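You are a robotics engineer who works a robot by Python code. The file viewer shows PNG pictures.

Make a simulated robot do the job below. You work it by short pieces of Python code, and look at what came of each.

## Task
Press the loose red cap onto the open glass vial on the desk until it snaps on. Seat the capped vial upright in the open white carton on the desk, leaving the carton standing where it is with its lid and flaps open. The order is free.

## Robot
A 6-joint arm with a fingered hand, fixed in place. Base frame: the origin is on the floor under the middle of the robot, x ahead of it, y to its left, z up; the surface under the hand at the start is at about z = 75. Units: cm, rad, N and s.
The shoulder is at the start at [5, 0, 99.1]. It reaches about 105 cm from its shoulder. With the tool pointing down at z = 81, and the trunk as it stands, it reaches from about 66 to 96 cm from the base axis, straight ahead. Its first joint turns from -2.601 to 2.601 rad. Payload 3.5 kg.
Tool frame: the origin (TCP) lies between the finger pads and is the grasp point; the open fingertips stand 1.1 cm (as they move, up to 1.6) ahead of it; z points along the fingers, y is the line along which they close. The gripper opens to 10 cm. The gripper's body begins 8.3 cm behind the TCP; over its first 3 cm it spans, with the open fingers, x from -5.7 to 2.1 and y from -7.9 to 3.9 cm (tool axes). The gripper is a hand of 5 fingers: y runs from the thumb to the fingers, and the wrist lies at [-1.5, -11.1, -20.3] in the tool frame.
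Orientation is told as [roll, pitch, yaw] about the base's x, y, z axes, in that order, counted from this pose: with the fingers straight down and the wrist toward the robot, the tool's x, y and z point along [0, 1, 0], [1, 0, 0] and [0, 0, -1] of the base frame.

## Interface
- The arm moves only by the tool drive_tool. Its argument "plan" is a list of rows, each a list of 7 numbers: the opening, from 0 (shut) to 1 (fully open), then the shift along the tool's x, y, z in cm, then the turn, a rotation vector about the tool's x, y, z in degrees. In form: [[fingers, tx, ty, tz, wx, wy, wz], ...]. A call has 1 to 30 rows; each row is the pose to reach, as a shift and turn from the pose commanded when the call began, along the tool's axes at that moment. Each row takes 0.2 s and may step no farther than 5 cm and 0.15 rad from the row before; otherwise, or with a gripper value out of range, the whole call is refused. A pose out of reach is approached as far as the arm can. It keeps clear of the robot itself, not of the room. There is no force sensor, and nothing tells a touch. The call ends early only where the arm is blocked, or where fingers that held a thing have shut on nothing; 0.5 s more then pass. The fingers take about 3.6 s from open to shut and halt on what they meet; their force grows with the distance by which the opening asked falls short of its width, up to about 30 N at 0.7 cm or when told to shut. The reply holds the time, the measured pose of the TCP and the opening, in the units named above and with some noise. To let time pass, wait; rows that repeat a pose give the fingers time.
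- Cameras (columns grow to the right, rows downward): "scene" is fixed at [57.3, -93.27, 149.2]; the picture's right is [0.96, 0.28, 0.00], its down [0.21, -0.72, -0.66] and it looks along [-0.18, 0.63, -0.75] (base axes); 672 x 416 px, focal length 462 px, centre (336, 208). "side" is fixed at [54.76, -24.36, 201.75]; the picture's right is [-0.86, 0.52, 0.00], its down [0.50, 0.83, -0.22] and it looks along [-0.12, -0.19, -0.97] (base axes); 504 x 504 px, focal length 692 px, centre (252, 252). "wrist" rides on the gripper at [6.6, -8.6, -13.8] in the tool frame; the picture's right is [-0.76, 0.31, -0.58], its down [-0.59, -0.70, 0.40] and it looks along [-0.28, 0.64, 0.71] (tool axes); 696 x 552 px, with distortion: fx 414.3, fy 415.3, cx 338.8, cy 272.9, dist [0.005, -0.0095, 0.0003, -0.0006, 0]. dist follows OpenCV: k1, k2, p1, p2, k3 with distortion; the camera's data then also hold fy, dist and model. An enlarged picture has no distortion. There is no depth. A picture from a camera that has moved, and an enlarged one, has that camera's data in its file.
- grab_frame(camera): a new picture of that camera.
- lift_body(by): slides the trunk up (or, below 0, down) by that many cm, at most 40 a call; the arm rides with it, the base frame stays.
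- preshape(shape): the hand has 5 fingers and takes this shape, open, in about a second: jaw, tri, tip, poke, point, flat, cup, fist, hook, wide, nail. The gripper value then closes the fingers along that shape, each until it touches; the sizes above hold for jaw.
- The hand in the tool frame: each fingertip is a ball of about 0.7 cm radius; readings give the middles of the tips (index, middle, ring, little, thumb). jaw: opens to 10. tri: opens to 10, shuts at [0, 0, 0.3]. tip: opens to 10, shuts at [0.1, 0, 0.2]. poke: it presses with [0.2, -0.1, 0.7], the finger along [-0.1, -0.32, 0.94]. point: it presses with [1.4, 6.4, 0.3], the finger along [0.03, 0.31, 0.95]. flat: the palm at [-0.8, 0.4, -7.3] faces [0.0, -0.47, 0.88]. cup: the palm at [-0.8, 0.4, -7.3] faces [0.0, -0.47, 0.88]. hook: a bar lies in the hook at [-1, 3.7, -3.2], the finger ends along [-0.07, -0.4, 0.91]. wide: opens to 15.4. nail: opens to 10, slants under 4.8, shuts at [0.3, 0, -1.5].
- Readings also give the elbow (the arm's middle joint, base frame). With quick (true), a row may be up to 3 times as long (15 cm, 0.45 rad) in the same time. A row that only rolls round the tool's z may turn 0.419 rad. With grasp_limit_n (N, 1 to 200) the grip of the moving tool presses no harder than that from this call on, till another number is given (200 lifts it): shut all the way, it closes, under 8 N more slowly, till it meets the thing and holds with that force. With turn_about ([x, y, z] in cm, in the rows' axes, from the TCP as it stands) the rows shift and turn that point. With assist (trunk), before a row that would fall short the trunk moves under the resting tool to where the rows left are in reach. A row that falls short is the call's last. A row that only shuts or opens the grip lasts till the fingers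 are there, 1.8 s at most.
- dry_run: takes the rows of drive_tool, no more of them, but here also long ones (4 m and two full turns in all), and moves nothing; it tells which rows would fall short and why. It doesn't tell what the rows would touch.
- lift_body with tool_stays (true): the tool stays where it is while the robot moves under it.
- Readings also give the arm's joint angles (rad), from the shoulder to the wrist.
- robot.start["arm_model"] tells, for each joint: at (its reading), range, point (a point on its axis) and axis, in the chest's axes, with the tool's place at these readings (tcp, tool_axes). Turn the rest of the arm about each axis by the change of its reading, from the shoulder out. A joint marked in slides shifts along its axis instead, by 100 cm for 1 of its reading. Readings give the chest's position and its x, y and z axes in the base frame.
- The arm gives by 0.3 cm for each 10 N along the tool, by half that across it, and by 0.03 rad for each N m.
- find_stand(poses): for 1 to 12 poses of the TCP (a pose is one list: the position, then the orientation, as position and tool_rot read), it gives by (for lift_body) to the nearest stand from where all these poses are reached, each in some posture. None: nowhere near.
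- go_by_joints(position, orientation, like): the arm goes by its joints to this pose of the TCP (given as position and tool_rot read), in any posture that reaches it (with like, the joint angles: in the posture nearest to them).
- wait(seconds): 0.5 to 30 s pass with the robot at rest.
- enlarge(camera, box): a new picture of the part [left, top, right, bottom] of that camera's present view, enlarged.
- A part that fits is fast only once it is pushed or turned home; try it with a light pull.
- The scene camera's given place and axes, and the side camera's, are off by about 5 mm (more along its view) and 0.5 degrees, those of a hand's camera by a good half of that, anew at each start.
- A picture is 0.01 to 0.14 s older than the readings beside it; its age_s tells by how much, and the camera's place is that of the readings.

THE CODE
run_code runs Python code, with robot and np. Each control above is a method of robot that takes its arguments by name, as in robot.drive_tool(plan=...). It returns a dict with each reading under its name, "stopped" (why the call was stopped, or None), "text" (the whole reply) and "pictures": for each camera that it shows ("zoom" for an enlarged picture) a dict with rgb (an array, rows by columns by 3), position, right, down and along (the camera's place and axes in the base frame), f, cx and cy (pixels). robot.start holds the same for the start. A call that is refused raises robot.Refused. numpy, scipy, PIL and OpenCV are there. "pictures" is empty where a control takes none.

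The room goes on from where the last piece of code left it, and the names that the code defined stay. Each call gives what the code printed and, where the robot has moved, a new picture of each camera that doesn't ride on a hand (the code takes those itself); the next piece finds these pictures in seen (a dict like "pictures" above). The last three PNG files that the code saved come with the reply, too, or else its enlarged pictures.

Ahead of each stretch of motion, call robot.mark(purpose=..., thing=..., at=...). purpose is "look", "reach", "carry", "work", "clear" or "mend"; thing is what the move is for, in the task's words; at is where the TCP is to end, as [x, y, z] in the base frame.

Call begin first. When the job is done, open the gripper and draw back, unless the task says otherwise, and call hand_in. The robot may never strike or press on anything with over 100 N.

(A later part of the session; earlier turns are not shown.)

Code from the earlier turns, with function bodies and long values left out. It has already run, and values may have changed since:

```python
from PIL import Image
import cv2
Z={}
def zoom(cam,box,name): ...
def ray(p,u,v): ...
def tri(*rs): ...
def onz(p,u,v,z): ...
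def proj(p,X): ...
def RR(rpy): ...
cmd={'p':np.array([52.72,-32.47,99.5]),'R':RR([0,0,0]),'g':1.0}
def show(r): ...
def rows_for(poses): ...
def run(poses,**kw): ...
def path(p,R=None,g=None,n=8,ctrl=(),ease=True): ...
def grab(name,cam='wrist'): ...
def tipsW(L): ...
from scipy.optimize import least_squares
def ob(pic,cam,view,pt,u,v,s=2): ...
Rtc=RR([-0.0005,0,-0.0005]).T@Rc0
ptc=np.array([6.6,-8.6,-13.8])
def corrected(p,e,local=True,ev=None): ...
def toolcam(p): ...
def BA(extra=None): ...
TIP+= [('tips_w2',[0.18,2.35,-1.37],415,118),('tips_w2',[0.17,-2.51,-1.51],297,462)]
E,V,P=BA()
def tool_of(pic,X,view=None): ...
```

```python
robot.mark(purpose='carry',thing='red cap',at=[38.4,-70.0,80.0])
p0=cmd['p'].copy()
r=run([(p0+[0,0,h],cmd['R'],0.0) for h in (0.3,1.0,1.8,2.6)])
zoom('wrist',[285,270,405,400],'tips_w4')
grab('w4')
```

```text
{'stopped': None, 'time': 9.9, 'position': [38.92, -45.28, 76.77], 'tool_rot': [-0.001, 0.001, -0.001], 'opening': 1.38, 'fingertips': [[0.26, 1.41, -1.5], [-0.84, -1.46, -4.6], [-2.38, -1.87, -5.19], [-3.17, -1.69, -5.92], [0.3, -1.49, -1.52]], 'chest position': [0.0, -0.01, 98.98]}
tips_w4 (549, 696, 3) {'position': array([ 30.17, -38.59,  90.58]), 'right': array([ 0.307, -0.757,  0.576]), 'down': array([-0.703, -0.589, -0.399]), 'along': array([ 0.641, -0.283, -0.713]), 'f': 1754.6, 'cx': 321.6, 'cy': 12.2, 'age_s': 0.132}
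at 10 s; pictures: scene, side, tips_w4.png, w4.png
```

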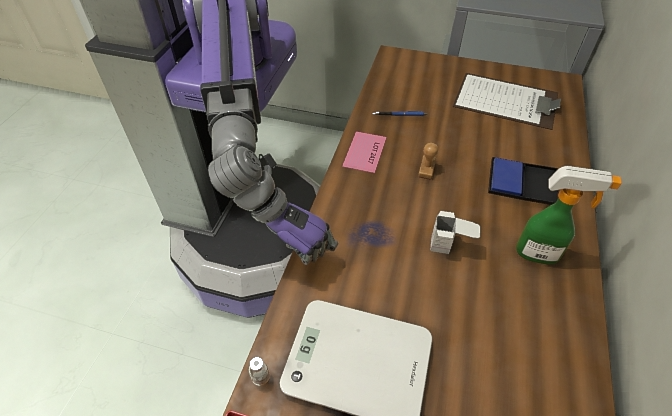

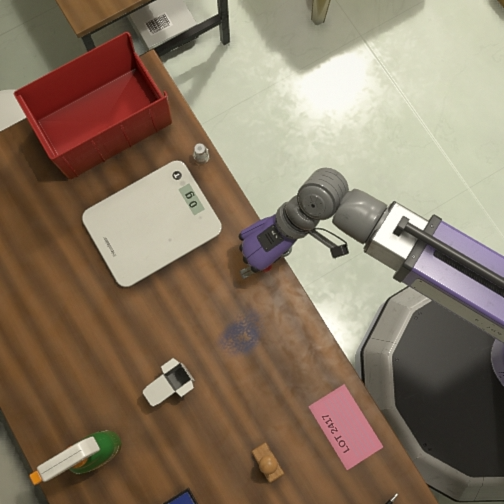

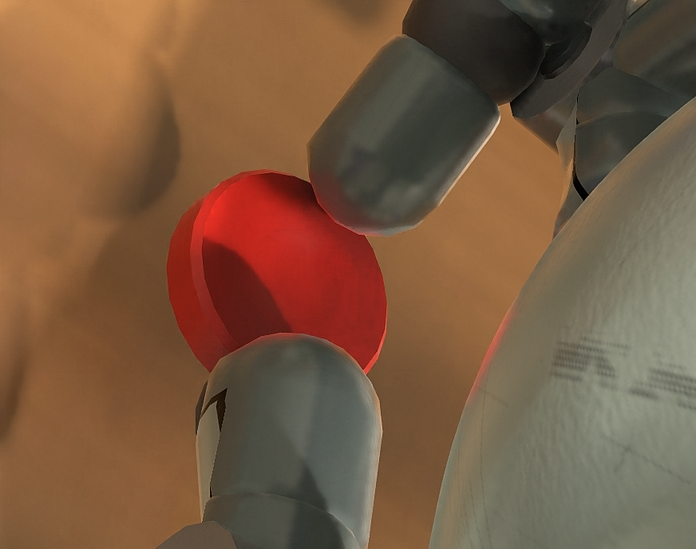

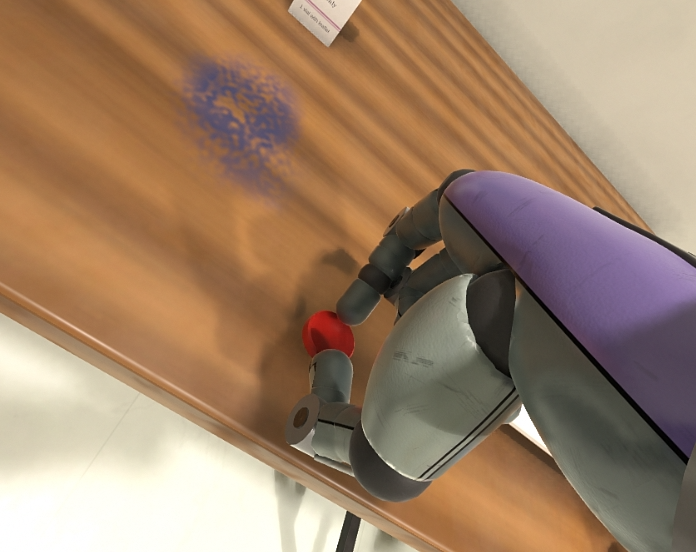

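```python
zoom('wrist',[298,305,360,362],'cap_w4')
def circ(c,n,r,N=240):
    n=np.array(n,float);n/=np.linalg.norm(n); a=np.cross(n,[1,0,0]);a/=np.linalg.norm(a);b=np.cross(n,a)
    t=np.linspace(0,2*np.pi,N,endpoint=False); return np.array(c)+r*(np.outer(np.cos(t),a)+np.outer(np.sin(t),b))
from scipy.spatial import ConvexHull
def sdist(poly,pts):
    eq=ConvexHull(poly).equations; return (np.array(pts,float)@eq[:,:2].T+eq[:,2]).max(1)
def redsil(pic,woodonly=True):
    im=cv2.GaussianBlur(Z[pic]['rgb'],(3,3),0).astype(float)
    m=((im[...,1]/(im[...,0]+1)<0.45)&(im[...,0]>60)).astype(np.uint8)
    m=cv2.morphologyEx(m,cv2.MORPH_OPEN,np.ones((5,5),np.uint8))
    c=max(cv2.findContours(m,cv2.RETR_EXTERNAL,cv2.CHAIN_APPROX_NONE)[0],key=cv2.contourArea)[:,0].astype(float)
    return c
def draw(pic,curves,name,pts=()):
    im=Z[pic]['rgb'].copy()
    for c in curves: cv2.polylines(im,[np.round(np.array(c)*8).astype(np.int32)],True,(0,255,255),1,cv2.LINE_AA,3)
    for p in pts: cv2.circle(im,(int(p[0]),int(p[1])),1,(0,0,255),-1)
    Image.fromarray(im).save(name+'.png')
E,V,P=BA(lambda E,V,P:[(P['Db'][2]-75.0)/.04])
pc=corrected(Z['cap_w1'],E['wrist'],ev=V[1]); sil=redsil('cap_w1')[::5]
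top=[(361,60),(314,64),(268,83),(226,117),(193,162),(173,216),(167,274),(176,332),(198,386),(233,434),(278,470),(328,493),(381,499),(432,490)]
mid=[(176,156),(154,213),(146,275),(154,337),(178,397),(217,448),(264,488),(319,513),(377,521)]
def f(x):
    c=np.array([x[0],x[1],75.0]);n=np.array([0,0,1.]);r1,r2,h1,h=x[2:]
    a,b,d=[proj(pc,circ(c+n*z,n,r)) for z,r in((h,r1),(h1,r2),(0,r2))]
    return np.r_[sdist(np.r_[a,b,d],sil)*.3,sdist(a,top),sdist(b,mid)]
s=least_squares(f,[38.8,-44.9,1.0,1.1,.28,.36],loss='soft_l1'); print(s.x,np.std(s.fun)); CAP=s.x[2:]
```

```text
cap_w4 (549, 696, 3) {'position': array([ 30.17, -38.59,  90.58]), 'right': array([ 0.307, -0.757,  0.576]), 'down': array([-0.703, -0.589, -0.399]), 'along': array([ 0.641, -0.283, -0.713]), 'f': 4005.0, 'cx': 442.4, 'cy': -309.6, 'age_s': 0.132}
cost 13.494023036326809 56 max 1.9821425694130543
{'scene': array([ 0.295,  0.174, -0.258, -0.002,  0.002, -0.001]), 'side': array([ 0.164,  0.038, -0.355, -0.002,  0.002, -0.   ]), 'wrist': array([ 0.132,  0.09 , -0.071,  0.001,  0.001, -0.   ])}
{0: array([ 0.002, -0.018,  0.   , -0.   , -0.   , -0.   ]), 1: array([-0.007,  0.064, -0.019,  0.001,  0.   ,  0.001]), 2: array([ 0.003, -0.047,  0.023, -0.   , -0.   , -0.   ])}
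A [ 60.741 -33.562  81.781] [0.091 0.087 0.055]
Ab [ 60.722 -33.553  74.993] [0.095 0.089 0.047]
B [ 64.237 -33.293  81.788] [0.098 0.093 0.061]
C [ 64.521 -36.834  81.785] [0.097 0.09  0.057]
D [ 61.002 -37.132  81.776] [0.09  0.083 0.053]
Db [ 60.983 -37.151  74.995] [0.094 0.088 0.039]
F1 [ 61.673 -38.355  81.692] [0.092 0.083 0.057]
F2 [ 64.183 -38.163  81.704] [0.096 0.088 0.058]
cap [ 38.788 -44.938  75.336] [0.065 0.057 0.06 ]
vial [ 38.368 -69.653  80.554] [0.105 0.099 0.165]
[ 38.805 -44.955   1.063   1.135   0.251   0.333] 0.41263711306380757
at 10 s; pictures: cap_w4.png
```

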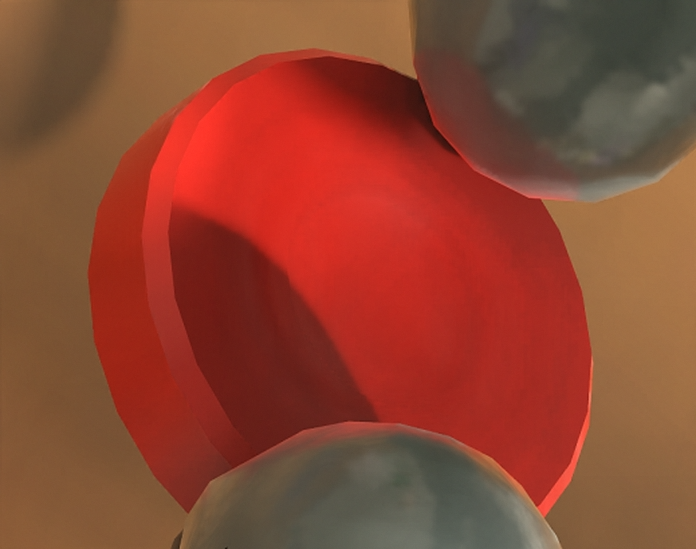

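```python
def fitcap(pic,top,mid,bot,x0=[.3,-.1,-1,0,0,.36],cam=None,name='fit'):
    pc=corrected(toolcam(Z[pic]),E['wrist']) if cam is None else cam
    r1,r2,h1,h=CAP
    def cur(x):
        n=np.array([x[3],x[4],-1.]);n/=np.linalg.norm(n)
        return [proj(pc,circ(x[:3]-n*z,n,r)) for z,r in((0,r1),(h-h1,r2),(x[5],r2))]
    def f(x):
        a,b,d=cur(x); return np.r_[sdist(a,top),sdist(b,mid),sdist(d,bot)]
    s=least_squares(f,x0,loss='soft_l1'); print(s.x,np.std(s.fun),np.sqrt(np.diag(np.linalg.inv(s.jac.T@s.jac))))
    draw(pic,cur(s.x),name); return s.x
top=[(308,56),(268,66),(231,88),(199,122),(177,173),(169,232),(175,298),(197,363),(231,422),(354,58),(402,73),(541,199),(566,242),(584,297),(591,360),(584,419),(564,469)]
mid=[(304,49),(257,57),(215,79),(178,114),(153,168),(142,232),(149,303),(172,372),(211,439),(593,370),(587,434),(568,485)]
bot=[(121,157),(97,211),(88,274),(94,342),(117,411),(155,475)]
xc=fitcap('cap_w4',top,mid,bot)
# vial dimensions from the fixed cameras
vs=corrected(Z['vial_s'],E['scene']);vd=corrected(Z['vial_d'],E['side'])
c=P['vial']
for pc,pic in((vs,'vial_s'),(vd,'vial_d')):
    draw(pic,[proj(pc,circ([c[0],c[1],z],[0,0,1],r)) for z,r in((c[2],1.0),(c[2]-.7,1.0),(75.15,1.55),(78.7,1.55))],'f_'+pic)
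```

```text
[ 0.504  0.151 -0.964  0.024  0.074  0.5  ] 0.6965569404428132 [0.014 0.026 0.035 0.005 0.004 0.006]
at 10 s; pictures: fit.png, f_vial_s.png, f_vial_d.png
```

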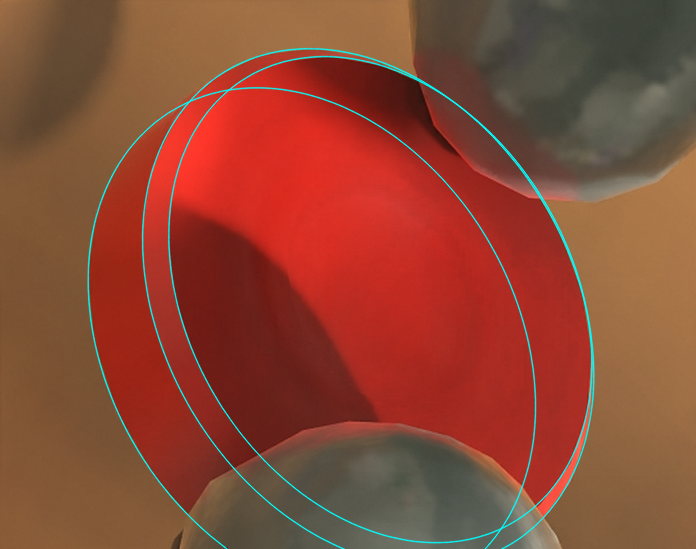

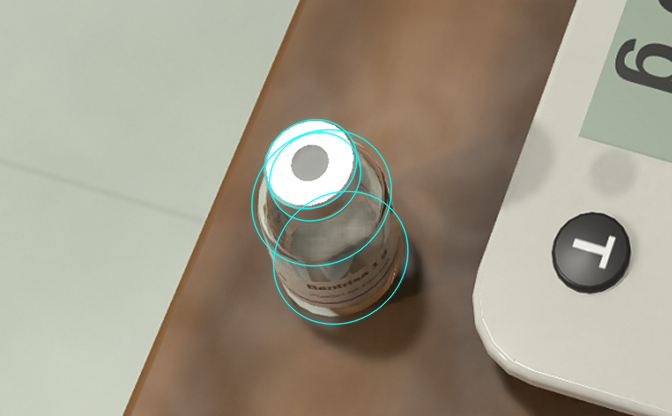

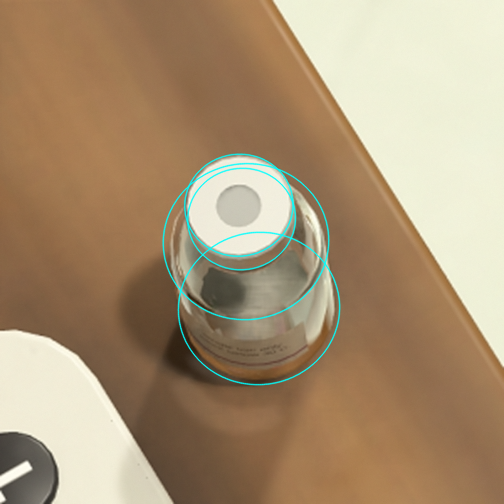

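```python
Rl=RR([0.02,-0.065,0])
ct=np.array([0.5,0.08,-1.03])
tgt=np.array([38.37,-69.65,80.55+0.33+2.3])-Rl@ct; print(tgt)
r=run(path(tgt,R=Rl,n=14,ctrl=[[38.9,-46,84],[38.4,-66,85]]))
grab('w5')
zoom('wrist',[255,295,375,410],'cap_w5')
zoom('side',[176,128,226,178],'v5_d')
```

```text
[ 38.358 -70.129  82.137]
{'stopped': None, 'time': 13.4, 'position': [38.37, -70.18, 82.19], 'tool_rot': [0.018, -0.065, -0.002], 'opening': 1.38, 'fingertips': [[0.26, 1.41, -1.5], [-0.84, -1.46, -4.6], [-2.38, -1.87, -5.19], [-3.17, -1.69, -5.92], [0.3, -1.49, -1.52]], 'chest position': [0.04, -0.0, 99.05]}
cap_w5 (549, 696, 3) {'position': array([ 28.83, -63.72,  95.56]), 'right': array([ 0.268, -0.768,  0.582]), 'down': array([-0.676, -0.58 , -0.455]), 'along': array([ 0.686, -0.272, -0.674]), 'f': 1985.0, 'cx': 461.9, 'cy': -105.7, 'age_s': 0.111}
v5_d (504, 504, 3) {'position': array([ 54.76, -24.36, 201.75]), 'right': array([-0.857,  0.516,  0.   ]), 'down': array([ 0.503,  0.835, -0.223]), 'along': array([-0.115, -0.191, -0.975]), 'f': 6979.0, 'cx': 766.1, 'cy': 1249.9, 'age_s': 0.111}
at 13 s; pictures: scene, side, w5.png, cap_w5.png, v5_d.png
```

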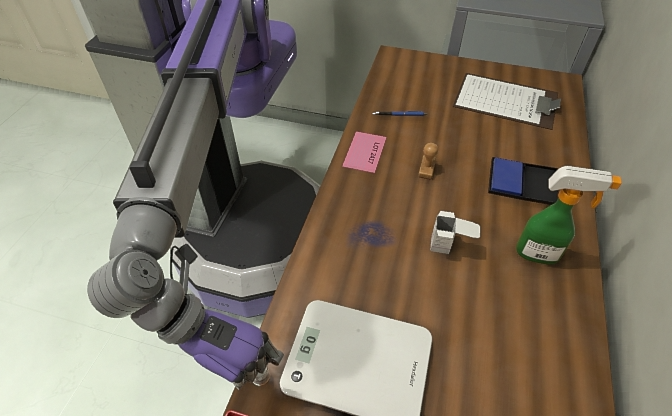

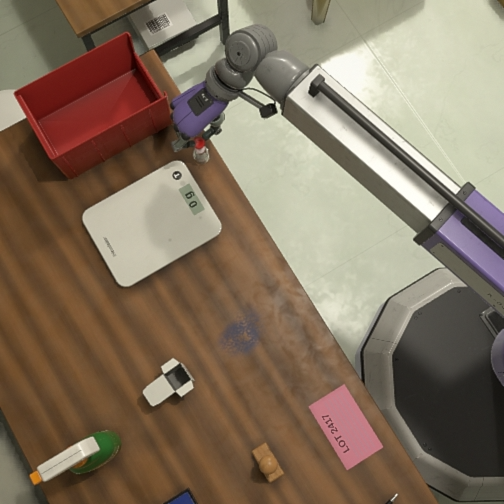

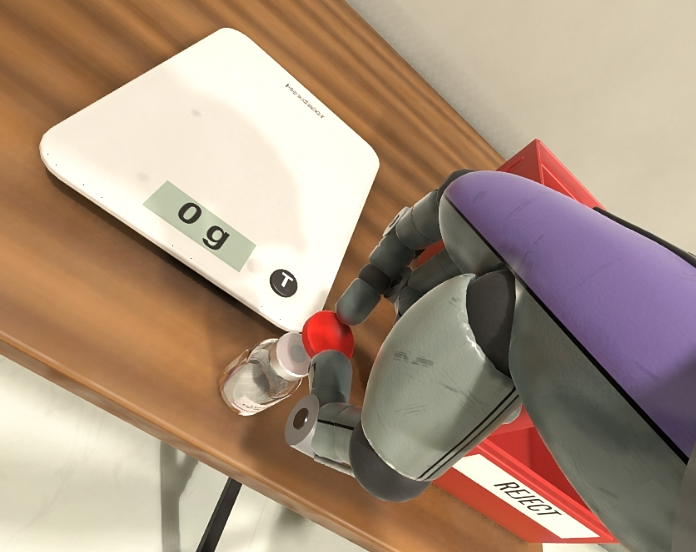

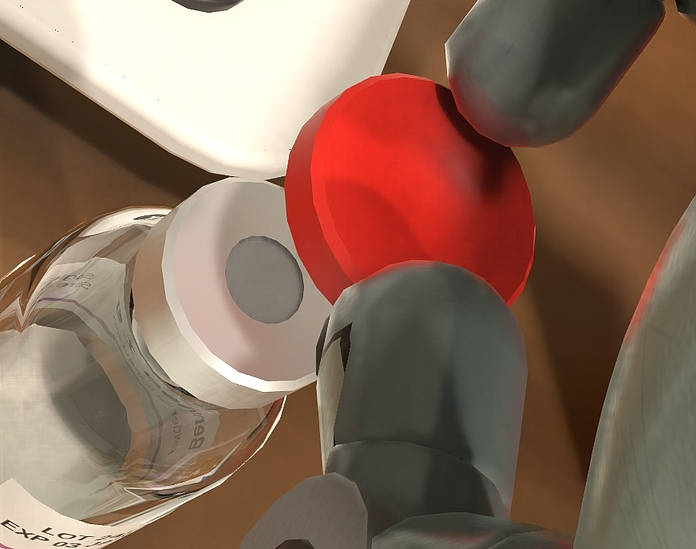

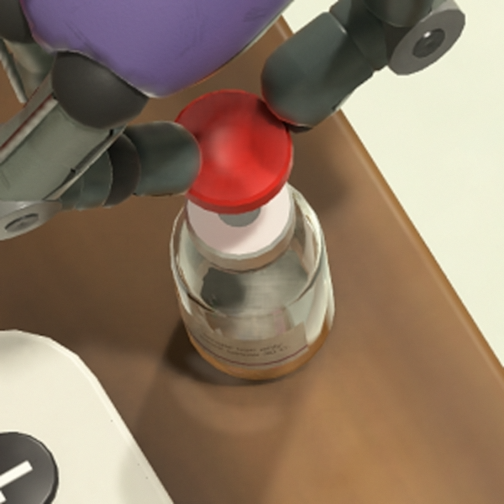

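```python
uv=proj(corrected(toolcam(Z['cap_w5']),E['wrist']),xc[:3]); print(uv)
ob('cap_w5','wrist',5,'vial',264,279.5,1.5)
ob('cap_w5','wrist',5,'cap5',*uv,1.5); ob('v5_d','side',None,'cap5',233.5,147.5,1.5)
ex=lambda E,V,P:[(P['Db'][2]-75.0)/.04]
E,V,P=BA(ex)
print(P['cap5']-P['vial'],tool_of('cap_w5',P['cap5'],5))
pw=corrected(Z['cap_w5'],E['wrist'],ev=V[5]);pd=corrected(Z['v5_d'],E['side'])
a=tri(ray(pw,264,279.5),ray(pd,238,205));b=tri(ray(pw,*uv),ray(pd,233.5,147.5));print(a,b,b[0]-a[0])
zoom('wrist',[298,305,360,362],'cap_w5b')
zoom('side',[187,133,213,159],'v5_d2')
pd2=corrected(Z['v5_d2'],E['side'])
draw('v5_d2',[proj(pd2,circ(b[0]-[0,0,z],[0,0,1],r)) for z,r in((.08,1.125),(.5,1.125))]+[proj(pd2,circ(a[0],[0,0,1],r)) for r in (.93,.38)],'fit')
```

```text
[434.138 192.795]
cost 16.801248186974387 59 max 1.952605242371781
{'scene': array([ 0.448,  0.03 ,  0.028, -0.004,  0.001, -0.001]), 'side': array([ 0.136, -0.06 , -0.118, -0.003,  0.002, -0.002]), 'wrist': array([ 0.139,  0.09 , -0.036,  0.001,  0.   , -0.001])}
{0: array([-0.008, -0.015, -0.008, -0.   ,  0.   , -0.   ]), 1: array([ 0.006,  0.074, -0.012,  0.001, -0.   ,  0.001]), 2: array([ 0.015, -0.041,  0.028, -0.   , -0.   , -0.   ]), 5: array([-0.016, -0.019, -0.007, -0.   ,  0.   , -0.   ])}
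A [ 60.696 -33.559  81.773] [0.083 0.085 0.055]
Ab [ 60.676 -33.55   74.997] [0.086 0.088 0.047]
B [ 64.185 -33.287  81.779] [0.087 0.091 0.061]
C [ 64.47  -36.821  81.776] [0.086 0.088 0.056]
D [ 60.959 -37.123  81.769] [0.082 0.081 0.053]
Db [ 60.937 -37.142  74.999] [0.085 0.086 0.039]
F1 [ 61.631 -38.342  81.684] [0.083 0.081 0.056]
F2 [ 64.134 -38.148  81.695] [0.085 0.086 0.058]
cap [ 38.804 -44.931  75.343] [0.064 0.056 0.06 ]
cap5 [ 38.315 -69.603  83.298] [0.088 0.069 0.111]
vial [ 38.444 -69.534  80.617] [0.082 0.065 0.116]
[-0.129 -0.07   2.681] [ 0.547  0.09  -1.047]
(array([ 38.44, -69.55,  80.63]), [0.03, 0.03]) (array([ 38.31, -69.6 ,  83.3 ]), [0.01, 0.01]) [-0.13 -0.05  2.67]
cap_w5b (549, 696, 3) {'position': array([ 28.83, -63.72,  95.56]), 'right': array([ 0.268, -0.768,  0.582]), 'down': array([-0.676, -0.58 , -0.455]), 'along': array([ 0.686, -0.272, -0.674]), 'f': 4005.0, 'cx': 442.4, 'cy': -309.6, 'age_s': 0.111}
v5_d2 (504, 504, 3) {'position': array([ 54.76, -24.36, 201.75]), 'right': array([-0.857,  0.516,  0.   ]), 'down': array([ 0.503,  0.835, -0.223]), 'along': array([-0.115, -0.191, -0.975]), 'f': 11077.8, 'cx': 1084.0, 'cy': 1948.0, 'age_s': 0.111}
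at 13 s; pictures: cap_w5b.png, v5_d2.png, fit.png
```

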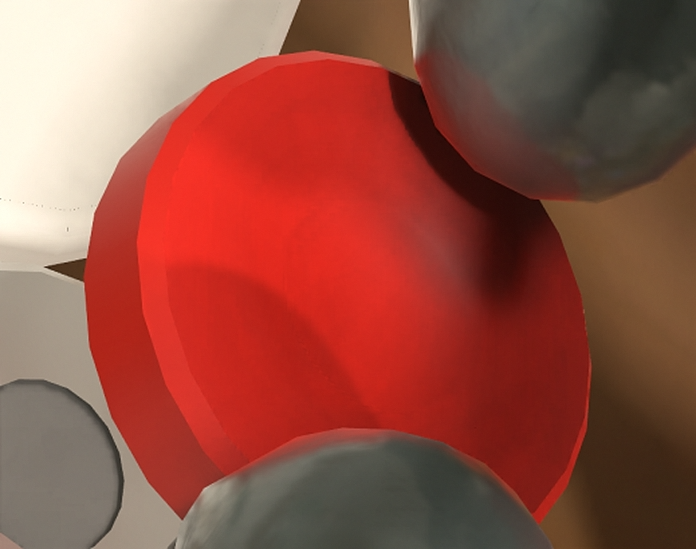

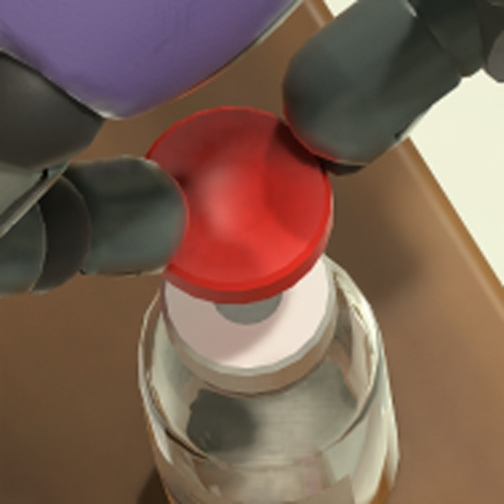

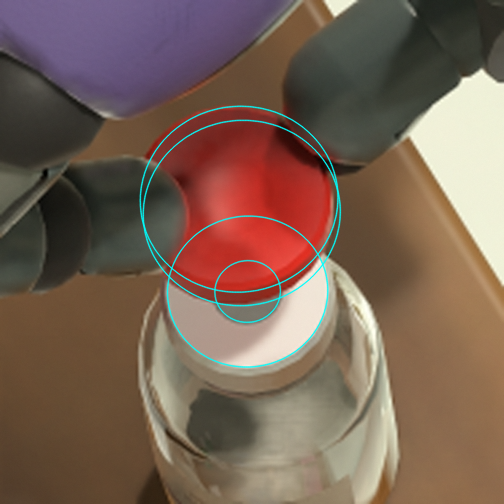

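```python
r=run(path(cmd['p']+[0.09,0.08,-1.95],n=5))
zoom('wrist',[278,300,364,378],'cap_w6')
zoom('side',[187,133,213,159],'v6_d')
pw=corrected(Z['cap_w6'],E['wrist'],ev=V[5])
draw('cap_w6',[proj(pw,circ(P['vial']-[0,0,z],[0,0,1],r)) for z,r in((.08,1.0),(.7,1.0))],'fit')
```

```text
{'stopped': None, 'time': 14.6, 'position': [38.44, -69.97, 80.34], 'tool_rot': [0.018, -0.065, -0.002], 'opening': 1.38, 'fingertips': [[0.26, 1.41, -1.5], [-0.84, -1.46, -4.6], [-2.29, -1.88, -5.3], [-3.17, -1.69, -5.92], [0.29, -1.58, -1.47]], 'chest position': [0.04, -0.01, 99.05]}
cap_w6 (549, 696, 3) {'position': array([ 28.94, -63.57,  93.57]), 'right': array([ 0.266, -0.768,  0.583]), 'down': array([-0.676, -0.579, -0.456]), 'along': array([ 0.687, -0.273, -0.673]), 'f': 2925.5, 'cx': 473.6, 'cy': -190.9, 'age_s': 0.109}
v6_d (504, 504, 3) {'position': array([ 54.76, -24.36, 201.75]), 'right': array([-0.857,  0.516,  0.   ]), 'down': array([ 0.503,  0.835, -0.223]), 'along': array([-0.115, -0.191, -0.975]), 'f': 11077.8, 'cx': 1084.0, 'cy': 1948.0, 'age_s': 0.11}
at 15 s; pictures: scene, side, cap_w6.png, v6_d.png, fit.png
```

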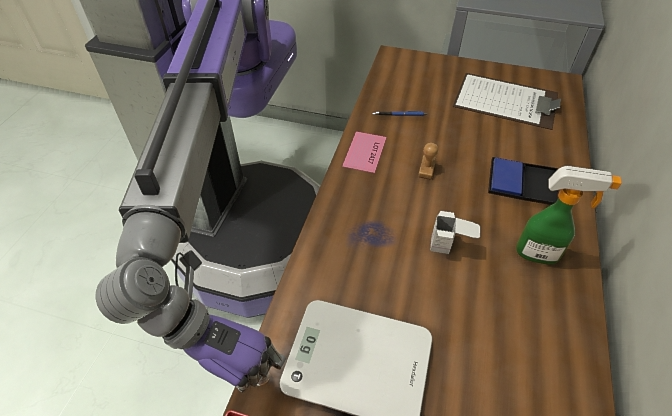

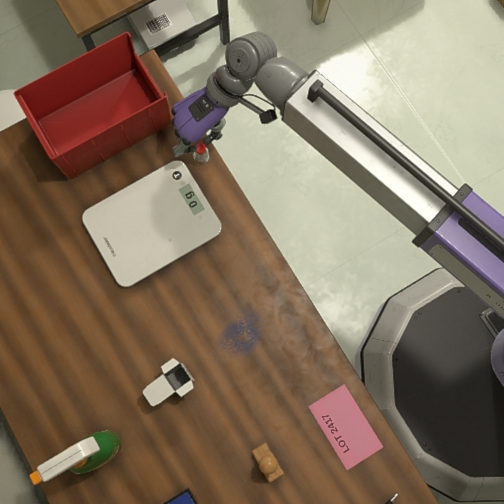

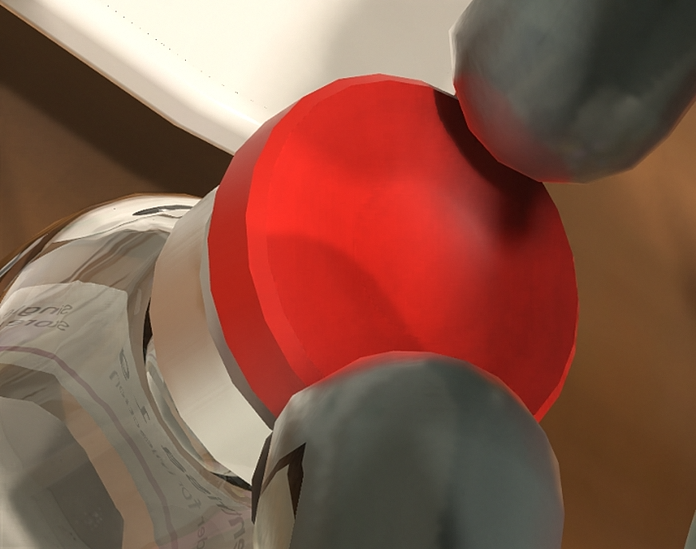

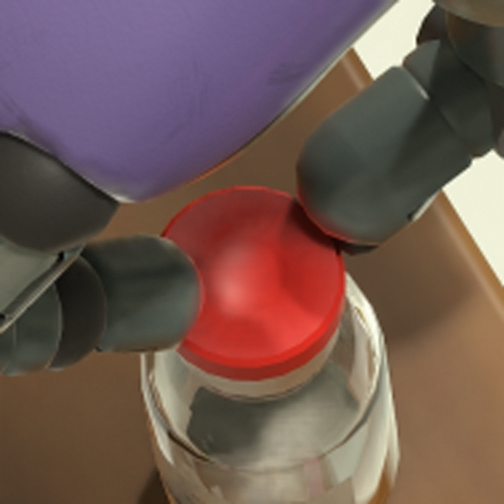

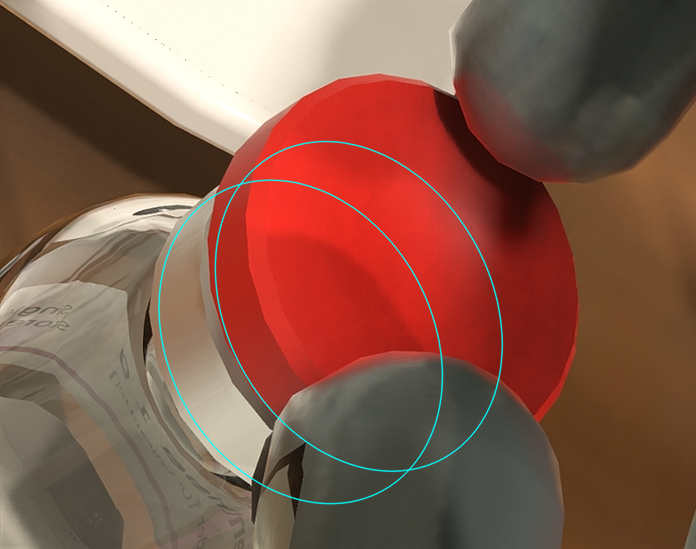

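```python
def sidecap(pic,z,excl,r=1.11,n=(0,0,1)):
    pd=corrected(Z[pic],E['side']); im=cv2.GaussianBlur(Z[pic]['rgb'],(3,3),0).astype(float)
    m=((im[...,0]-im[...,1])>55).astype(np.uint8)&(im[...,1]/(im[...,0]+1)<0.58)
    c=max(cv2.findContours(m.astype(np.uint8),cv2.RETR_EXTERNAL,cv2.CHAIN_APPROX_NONE)[0],key=cv2.contourArea)[:,0].astype(float)
    cc=c.mean(0); ang=np.degrees(np.arctan2(*(c-cc).T[::-1]))%360
    k=np.ones(len(c),bool)
    for a,b in excl: k&=~((ang>a)&(ang<b))
    c=c[k][::3]
    cur=lambda x:[proj(pd,circ([x[0],x[1],z-d],n,x[2]-dr)) for d,dr in((0,.07),(.08,0),(.5,0))]
    x0=onz(pd,*cc,z-.25)
    s=least_squares(lambda x:sdist(np.concatenate(cur(x)),c),[x0[0],x0[1],r],loss='cauchy')
    draw(pic,cur(s.x),'fit_'+pic,c); return s.x
print(P['vial'])
print(sidecap('v5_d2',83.3,[(125,220),(290,350)]))
print(sidecap('v6_d',81.37,[(125,220),(290,350)]))
print(onz(pd2,248,291.5,80.62))
# crimp in the wrist pictures, tool frame
def crimp(pic,up,lo,x0,fix=None):
    pc=corrected(toolcam(Z[pic]),E['wrist']); n=cmd['R'].T@[0,0,1.]
    cur=lambda x:[proj(pc,circ(x[:3]-n*z,n,x[3])) for z in(.06,x[4])]
    def f(x):
        a,b=cur(x); return np.r_[sdist(a,up),sdist(b,lo),fix(x)]
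    s=least_squares(f,x0); draw(pic,cur(s.x),'fit'); return s.x
v5=tool_of('cap_w5',P['vial'],5)
x5=crimp('cap_w5',[(184,203),(168,228),(161,260),(165,295),(179,329),(202,359),(231,381),(262,393),(294,390)],[(137,252),(131,282),(135,316),(149,349),(171,378),(199,399),(230,409)],[*v5,1,.7],lambda x:(x[:3]-v5)*300);print(x5)
x6=crimp('cap_w6',[(200,279),(207,330),(229,383),(264,428)],[(181,220),(159,255),(149,304),(155,357),(177,408),(211,453),(248,481)],x5,lambda x:np.r_[(x[3:]-x5[3:])*300,((cmd['R']@(x[:3]-x5[:3]))[2]-1.92)*30]);print(x6)
print(cmd['R']@(np.array([0.56,0.08,-1.047])-x6[:3]))
```

```text
[ 38.444 -69.534  80.617]
[ 38.376 -69.657   1.115]
[ 38.447 -69.47    1.116]
[ 38.431 -69.549  80.62 ]
[0.573 0.043 1.637 1.033 0.63 ]
[ 1.899 -1.342 -0.414  1.072  0.564]
[ 1.38  -1.351  0.697]
at 15 s; pictures: fit_v5_d2.png, fit_v6_d.png, fit.png
```

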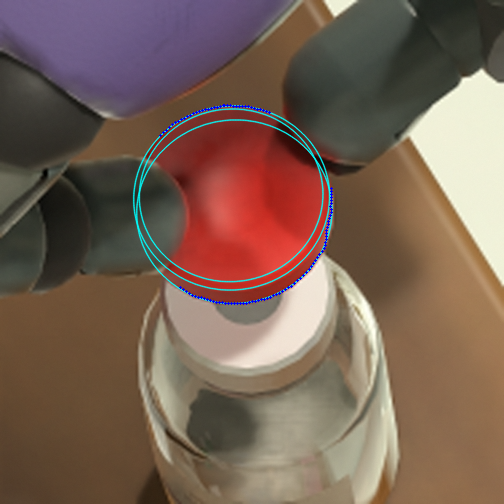

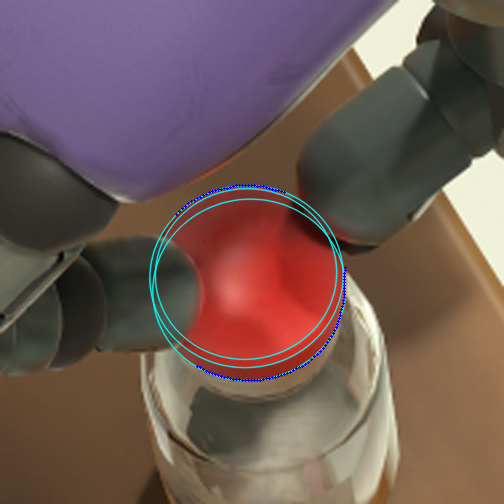

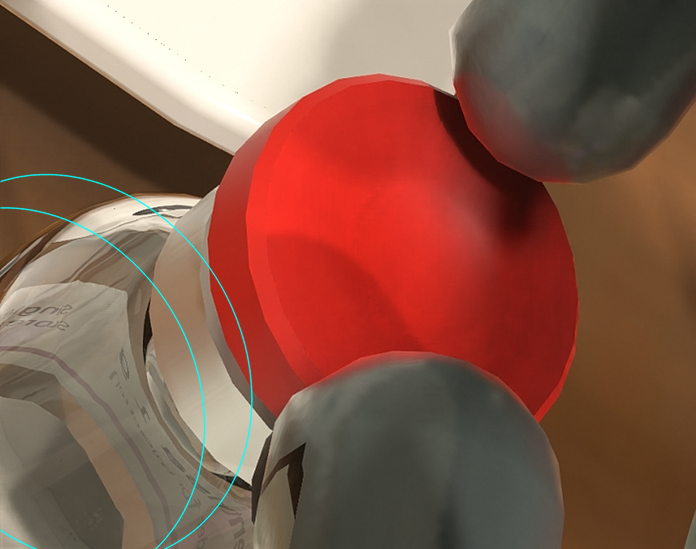

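```python
x6=crimp('cap_w6',[(200,279),(207,330),(229,383),(264,428)],[(181,220),(159,255),(149,304),(155,357),(177,408),(211,453),(248,481)],np.r_[.5,0,-.3,x5[3:]],lambda x:np.r_[(x[3:]-x5[3:])*300,((cmd['R']@(x[:3]-x5[:3]))[2]-1.92)*100]);print(x6)
print(cmd['R']@(np.array([0.56,0.08,-1.047])-x6[:3]))
```

```text
[ 0.499  0.005 -0.285  1.029  0.622]
[0.025 0.046 0.766]
at 15 s; pictures: fit.png
```

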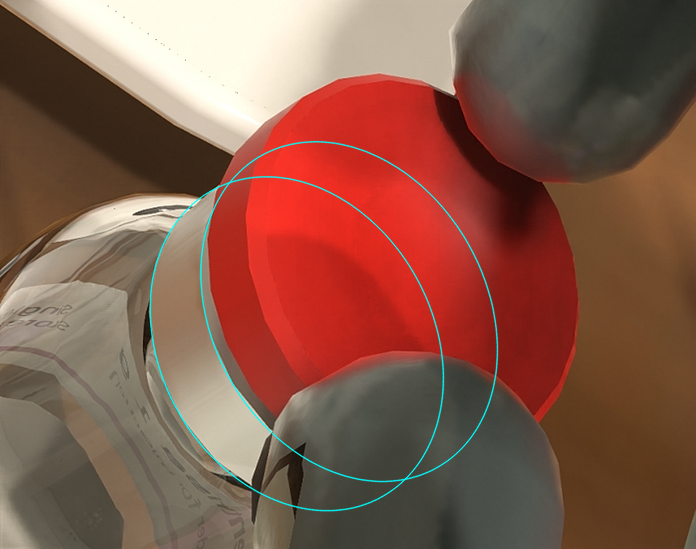

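```python
tgt=cmd['p']+[-0.02,-0.06,-0.8]
robot.mark(purpose='work',thing='red cap',at=list(map(float,tgt)))
r=run(path(tgt,n=5)); print(cmd['p'])
zoom('wrist',[278,300,364,378],'cap_w7')
zoom('side',[187,133,213,159],'v7_d')
zoom('scene',[228,340,292,400],'v7_s')
```

```text
{'stopped': None, 'time': 15.9, 'position': [38.52, -70.14, 80.04], 'tool_rot': [0.018, -0.068, -0.005], 'opening': 1.51, 'fingertips': [[0.26, 1.41, -1.5], [-0.84, -1.46, -4.6], [-2.29, -1.88, -5.3], [-3.17, -1.69, -5.92], [0.25, -1.43, -1.54]], 'chest position': [-0.03, 0.03, 99.04]}
[ 38.428 -70.109  79.387]
cap_w7 (549, 696, 3) {'position': array([ 28.8 , -63.63,  93.18]), 'right': array([ 0.265, -0.768,  0.583]), 'down': array([-0.675, -0.579, -0.457]), 'along': array([ 0.689, -0.273, -0.672]), 'f': 2925.5, 'cx': 473.6, 'cy': -190.9, 'age_s': 0.124}
v7_d (504, 504, 3) {'position': array([ 54.76, -24.36, 201.75]), 'right': array([-0.857,  0.516,  0.   ]), 'down': array([ 0.503,  0.835, -0.223]), 'along': array([-0.115, -0.191, -0.975]), 'f': 11077.8, 'cx': 1084.0, 'cy': 1948.0, 'age_s': 0.125}
v7_s (416, 672, 3) {'position': array([ 57.3 , -93.27, 149.2 ]), 'right': array([0.961, 0.277, 0.   ]), 'down': array([ 0.209, -0.725, -0.656]), 'along': array([-0.182,  0.631, -0.754]), 'f': 3205.6, 'cx': 862.9, 'cy': -915.2, 'age_s': 0.127}
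at 16 s; pictures: scene, side, cap_w7.png, v7_d.png, v7_s.png
```

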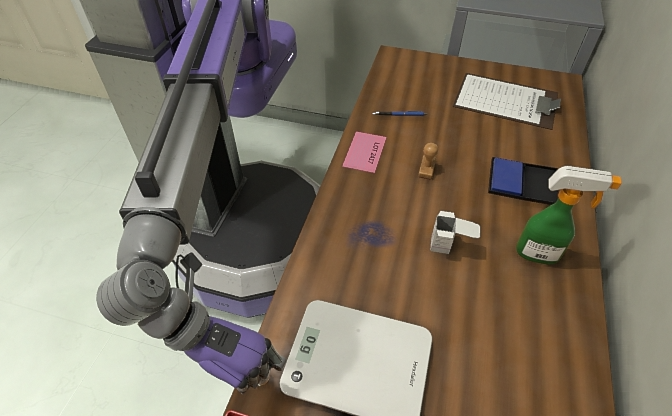

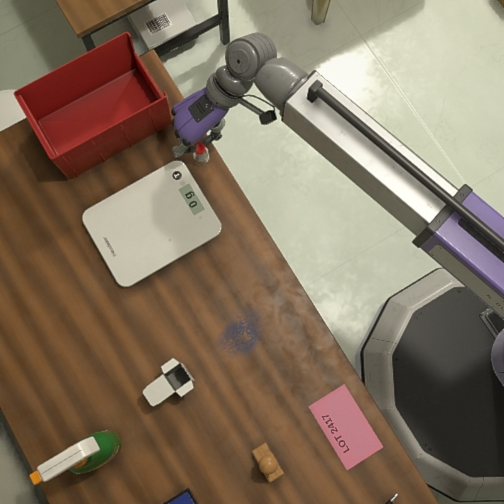

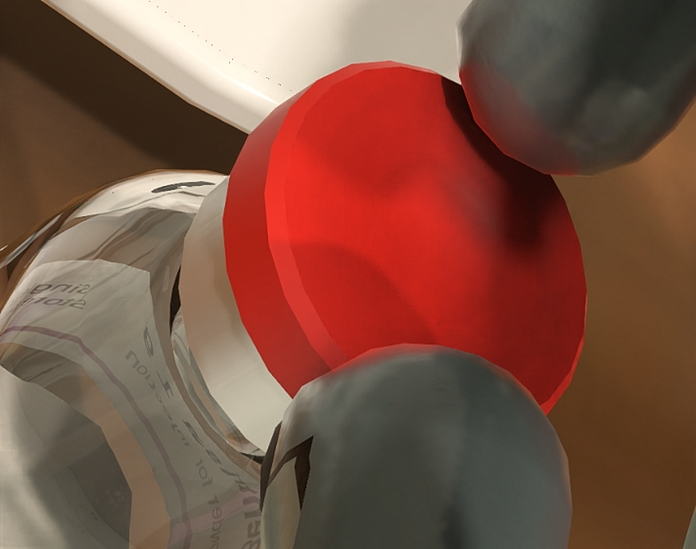

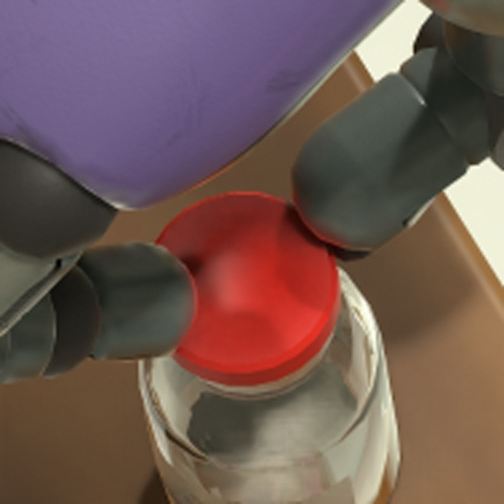

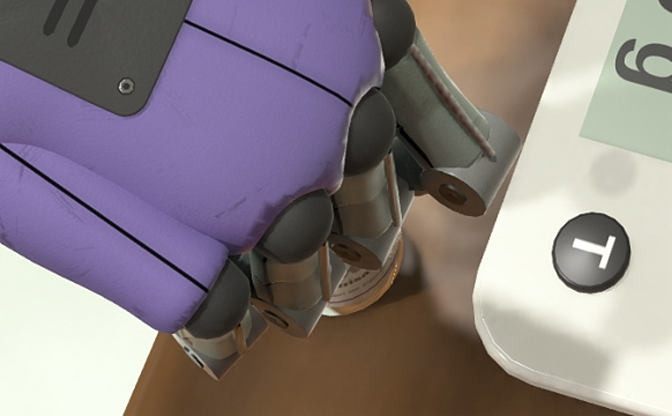

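```python
CAP=np.array([1.063,1.135,0.251,0.333])*np.array([.993,.993,1,1])
xc6=fitcap('cap_w6',[(390,80),(361,82),(266,240)],[(296,103),(270,131),(253,172),(247,221),(253,274),(272,325),(300,374),(354,76),(387,74),(578,300),(574,345),(560,386)],[(232,156),(215,197),(208,246),(214,298),(232,349),(261,397)],name='fit0')
zoom('wrist',[294,303,360,372],'cap_w7b')
im=Z['cap_w7b']['rgb'].astype(float); g=cv2.GaussianBlur(im,(0,0),1.2)
e=np.sqrt((cv2.Sobel(g,-1,1,0)**2+cv2.Sobel(g,-1,0,1)**2).sum(2)); Image.fromarray(np.clip(e*8,0,255).astype(np.uint8)).save('edge.png')
```

```text
[ 0.521  0.102 -0.944  0.02   0.033  0.496] 0.5562456454406154 [0.027 0.048 0.064 0.01  0.009 0.012]
cap_w7b (549, 696, 3) {'position': array([ 28.8 , -63.63,  93.18]), 'right': array([ 0.265, -0.768,  0.583]), 'down': array([-0.675, -0.579, -0.457]), 'along': array([ 0.689, -0.273, -0.672]), 'f': 3307.6, 'cx': 441.8, 'cy': -239.8, 'age_s': 0.124}
at 16 s; pictures: fit0.png, cap_w7b.png, edge.png
```

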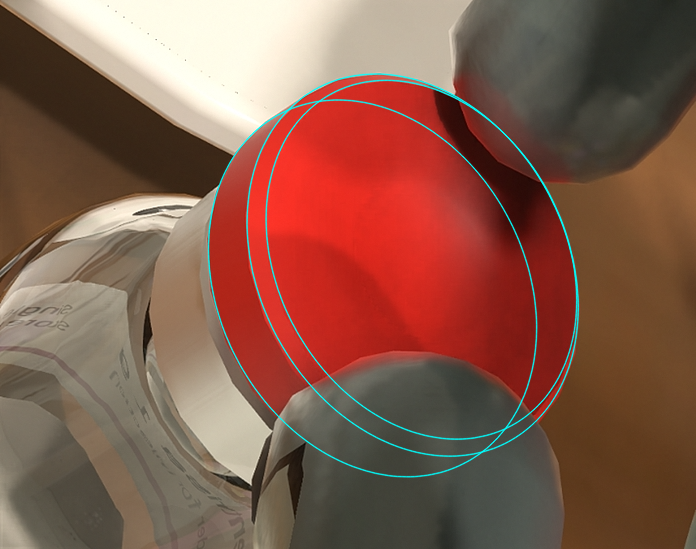

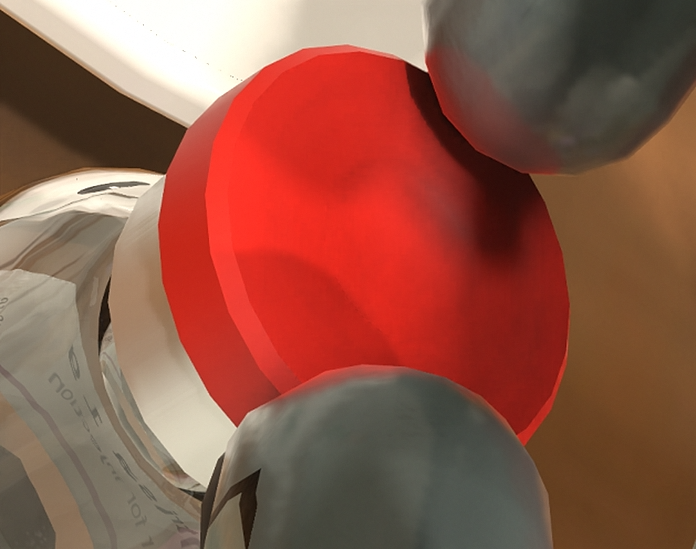

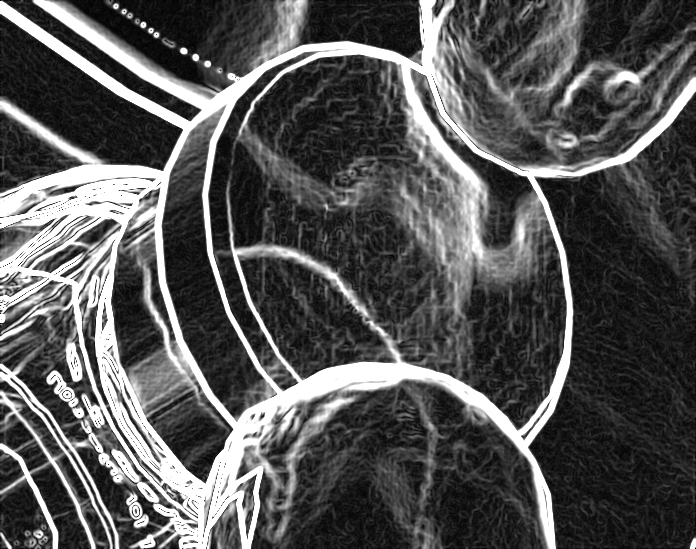

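```python
xc7=fitcap('cap_w7b',[(281,73),(254,101),(236,143),(229,192),(233,248),(250,302),(277,352),(314,57)],[(304,47),(267,63),(236,95),(214,140),(205,194),(209,253),(227,311),(258,366),(346,44),(569,324),(565,374),(548,416)],[(186,131),(166,174),(158,228),(162,286),(180,343),(212,398)],name='fit0')
lo7=[(137,200),(119,236),(110,283),(116,338),(134,392),(163,441),(204,484)]
pc=corrected(toolcam(Z['cap_w7b']),E['wrist']); n=cmd['R'].T@[0,0,1.]
s=least_squares(lambda x:sdist(proj(pc,circ(xc7[:3]-n*x[0]+x[1]*np.array([.81,.58,0]),n,1.033)),lo7),[1,0]);print(s.x,s.fun,'top gap',s.x[0]-x5[4],n)
print(sidecap('v7_d',81.05,[(125,220),(290,350)]))
```

```text
[ 0.627 -0.017 -1.298 -0.026  0.092  0.479] 0.7250163344427001 [0.022 0.04  0.052 0.008 0.007 0.009]
[ 1.072 -0.026] [-1.046  0.268  1.277 -0.104 -0.32  -0.216 -0.179] top gap 0.44234130905269886 [ 0.02   0.065 -0.998]
[ 38.49  -69.563   1.117]
at 16 s; pictures: fit0.png, fit_v7_d.png
```

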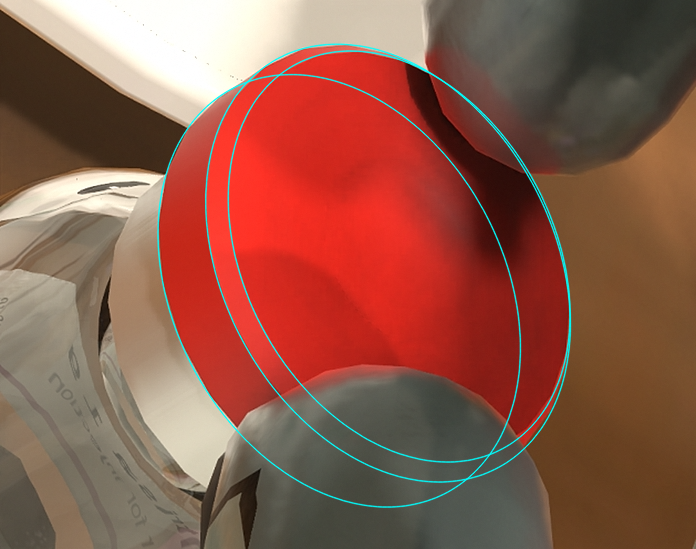

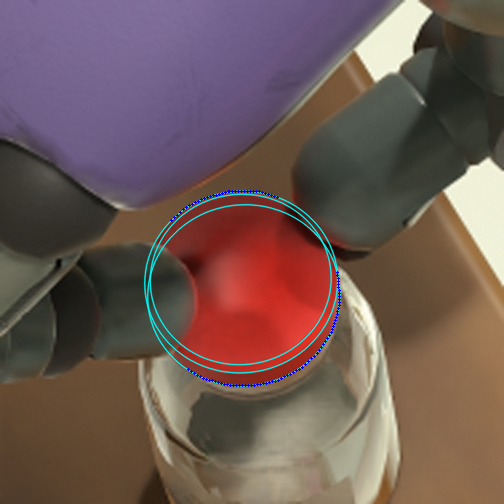

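```python
r=run(path(cmd['p']+[-0.03,0.02,-0.42],n=4)); print(cmd['p'])
zoom('wrist',[294,303,360,372],'cap_w8')
zoom('side',[187,133,213,159],'v8_d')
print(sidecap('v8_d',80.95,[(125,220),(290,350)]))
```

```text
{'stopped': None, 'time': 16.8, 'position': [38.45, -70.03, 79.72], 'tool_rot': [0.018, -0.071, -0.004], 'opening': 1.6, 'fingertips': [[0.4, 1.45, -1.6], [-0.84, -1.46, -4.6], [-2.29, -1.88, -5.3], [-3.17, -1.69, -5.92], [0.25, -1.43, -1.54]], 'chest position': [-0.06, 0.07, 99.05]}
[ 38.398 -70.089  78.967]
cap_w8 (549, 696, 3) {'position': array([ 28.73, -63.48,  93.03]), 'right': array([ 0.262, -0.767,  0.586]), 'down': array([-0.674, -0.579, -0.458]), 'along': array([ 0.69 , -0.275, -0.669]), 'f': 3307.6, 'cx': 441.8, 'cy': -239.8, 'age_s': 0.123}
v8_d (504, 504, 3) {'position': array([ 54.76, -24.36, 201.75]), 'right': array([-0.857,  0.516,  0.   ]), 'down': array([ 0.503,  0.835, -0.223]), 'along': array([-0.115, -0.191, -0.975]), 'f': 11077.8, 'cx': 1084.0, 'cy': 1948.0, 'age_s': 0.123}
[ 38.461 -69.564   1.119]
at 17 s; pictures: scene, side, cap_w8.png, v8_d.png, fit_v8_d.png
```

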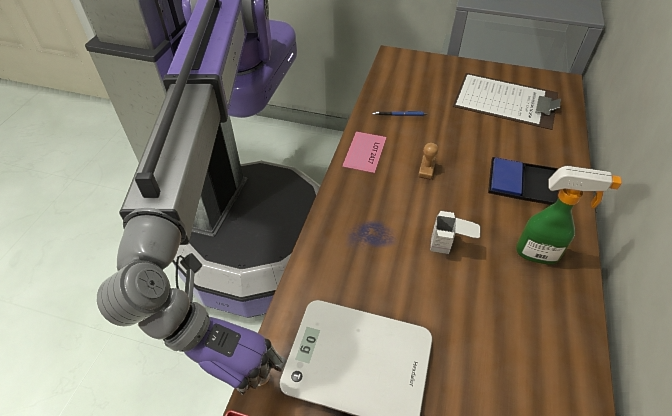

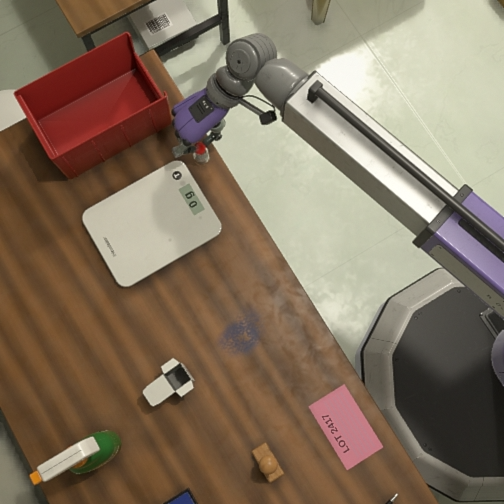

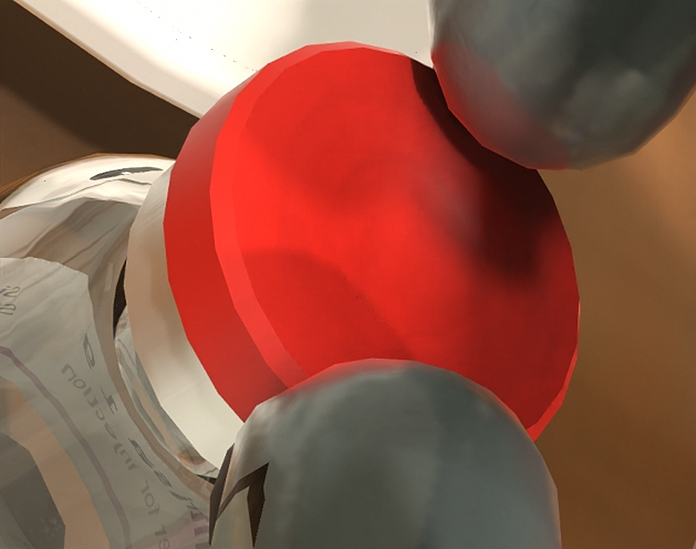

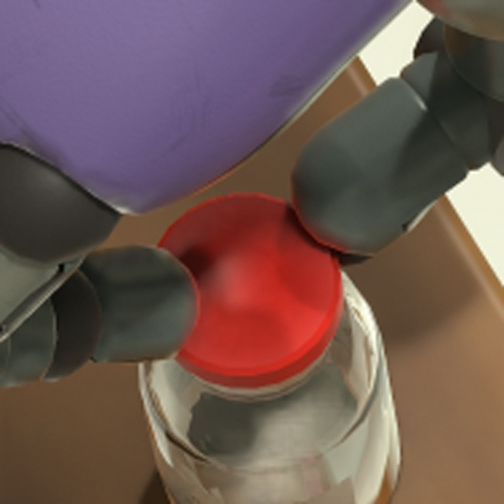

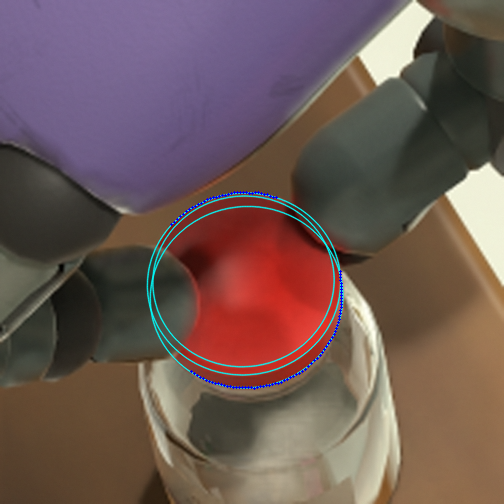

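```python
tgt=np.array([38.42,-70.1,80.25])
robot.mark(purpose='work',thing='red cap',at=list(map(float,tgt)))
r=run(path(tgt,n=6)); print(cmd['p'])
zoom('wrist',[294,303,360,372],'cap_w9')
zoom('wrist',[225,295,375,425],'v9_w')
zoom('side',[176,128,226,178],'v9_d')
zoom('scene',[228,340,292,400],'v9_s')
Image.fromarray(np.hstack([Z['cap_w9']['rgb'],Z['v9_w']['rgb']])).save('a.png')
Image.fromarray(np.hstack([Z['vial_d']['rgb'],Z['v9_d']['rgb']])).save('b.png')
Image.fromarray(np.hstack([Z['v7_s']['rgb'],Z['v9_s']['rgb']])).save('c.png')
```

```text
{'stopped': None, 'time': 18.1, 'position': [38.47, -70.07, 80.21], 'tool_rot': [0.018, -0.066, -0.002], 'opening': 1.4, 'fingertips': [[0.3, 1.4, -1.52], [-0.84, -1.46, -4.6], [-2.29, -1.88, -5.3], [-3.17, -1.69, -5.92], [0.3, -1.47, -1.49]], 'chest position': [0.01, -0.08, 99.01]}
[ 38.42 -70.1   80.25]
cap_w9 (549, 696, 3) {'position': array([ 28.85, -63.65,  93.54]), 'right': array([ 0.267, -0.768,  0.582]), 'down': array([-0.676, -0.58 , -0.455]), 'along': array([ 0.687, -0.272, -0.673]), 'f': 3307.6, 'cx': 441.8, 'cy': -239.8, 'age_s': 0.138}
v9_w (549, 696, 3) {'position': array([ 28.85, -63.65,  93.54]), 'right': array([ 0.267, -0.768,  0.582]), 'down': array([-0.676, -0.58 , -0.455]), 'along': array([ 0.687, -0.272, -0.673]), 'f': 1755.7, 'cx': 512.2, 'cy': -93.5, 'age_s': 0.138}
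v9_d (504, 504, 3) {'position': array([ 54.76, -24.36, 201.75]), 'right': array([-0.857,  0.516,  0.   ]), 'down': array([ 0.503,  0.835, -0.223]), 'along': array([-0.115, -0.191, -0.975]), 'f': 6979.0, 'cx': 766.1, 'cy': 1249.9, 'age_s': 0.105}
v9_s (416, 672, 3) {'position': array([ 57.3 , -93.27, 149.2 ]), 'right': array([0.961, 0.277, 0.   ]), 'down': array([ 0.209, -0.725, -0.656]), 'along': array([-0.182,  0.631, -0.754]), 'f': 3205.6, 'cx': 862.9, 'cy': -915.2, 'age_s': 0.14}
at 18 s; pictures: scene, side, a.png, b.png, c.png
```

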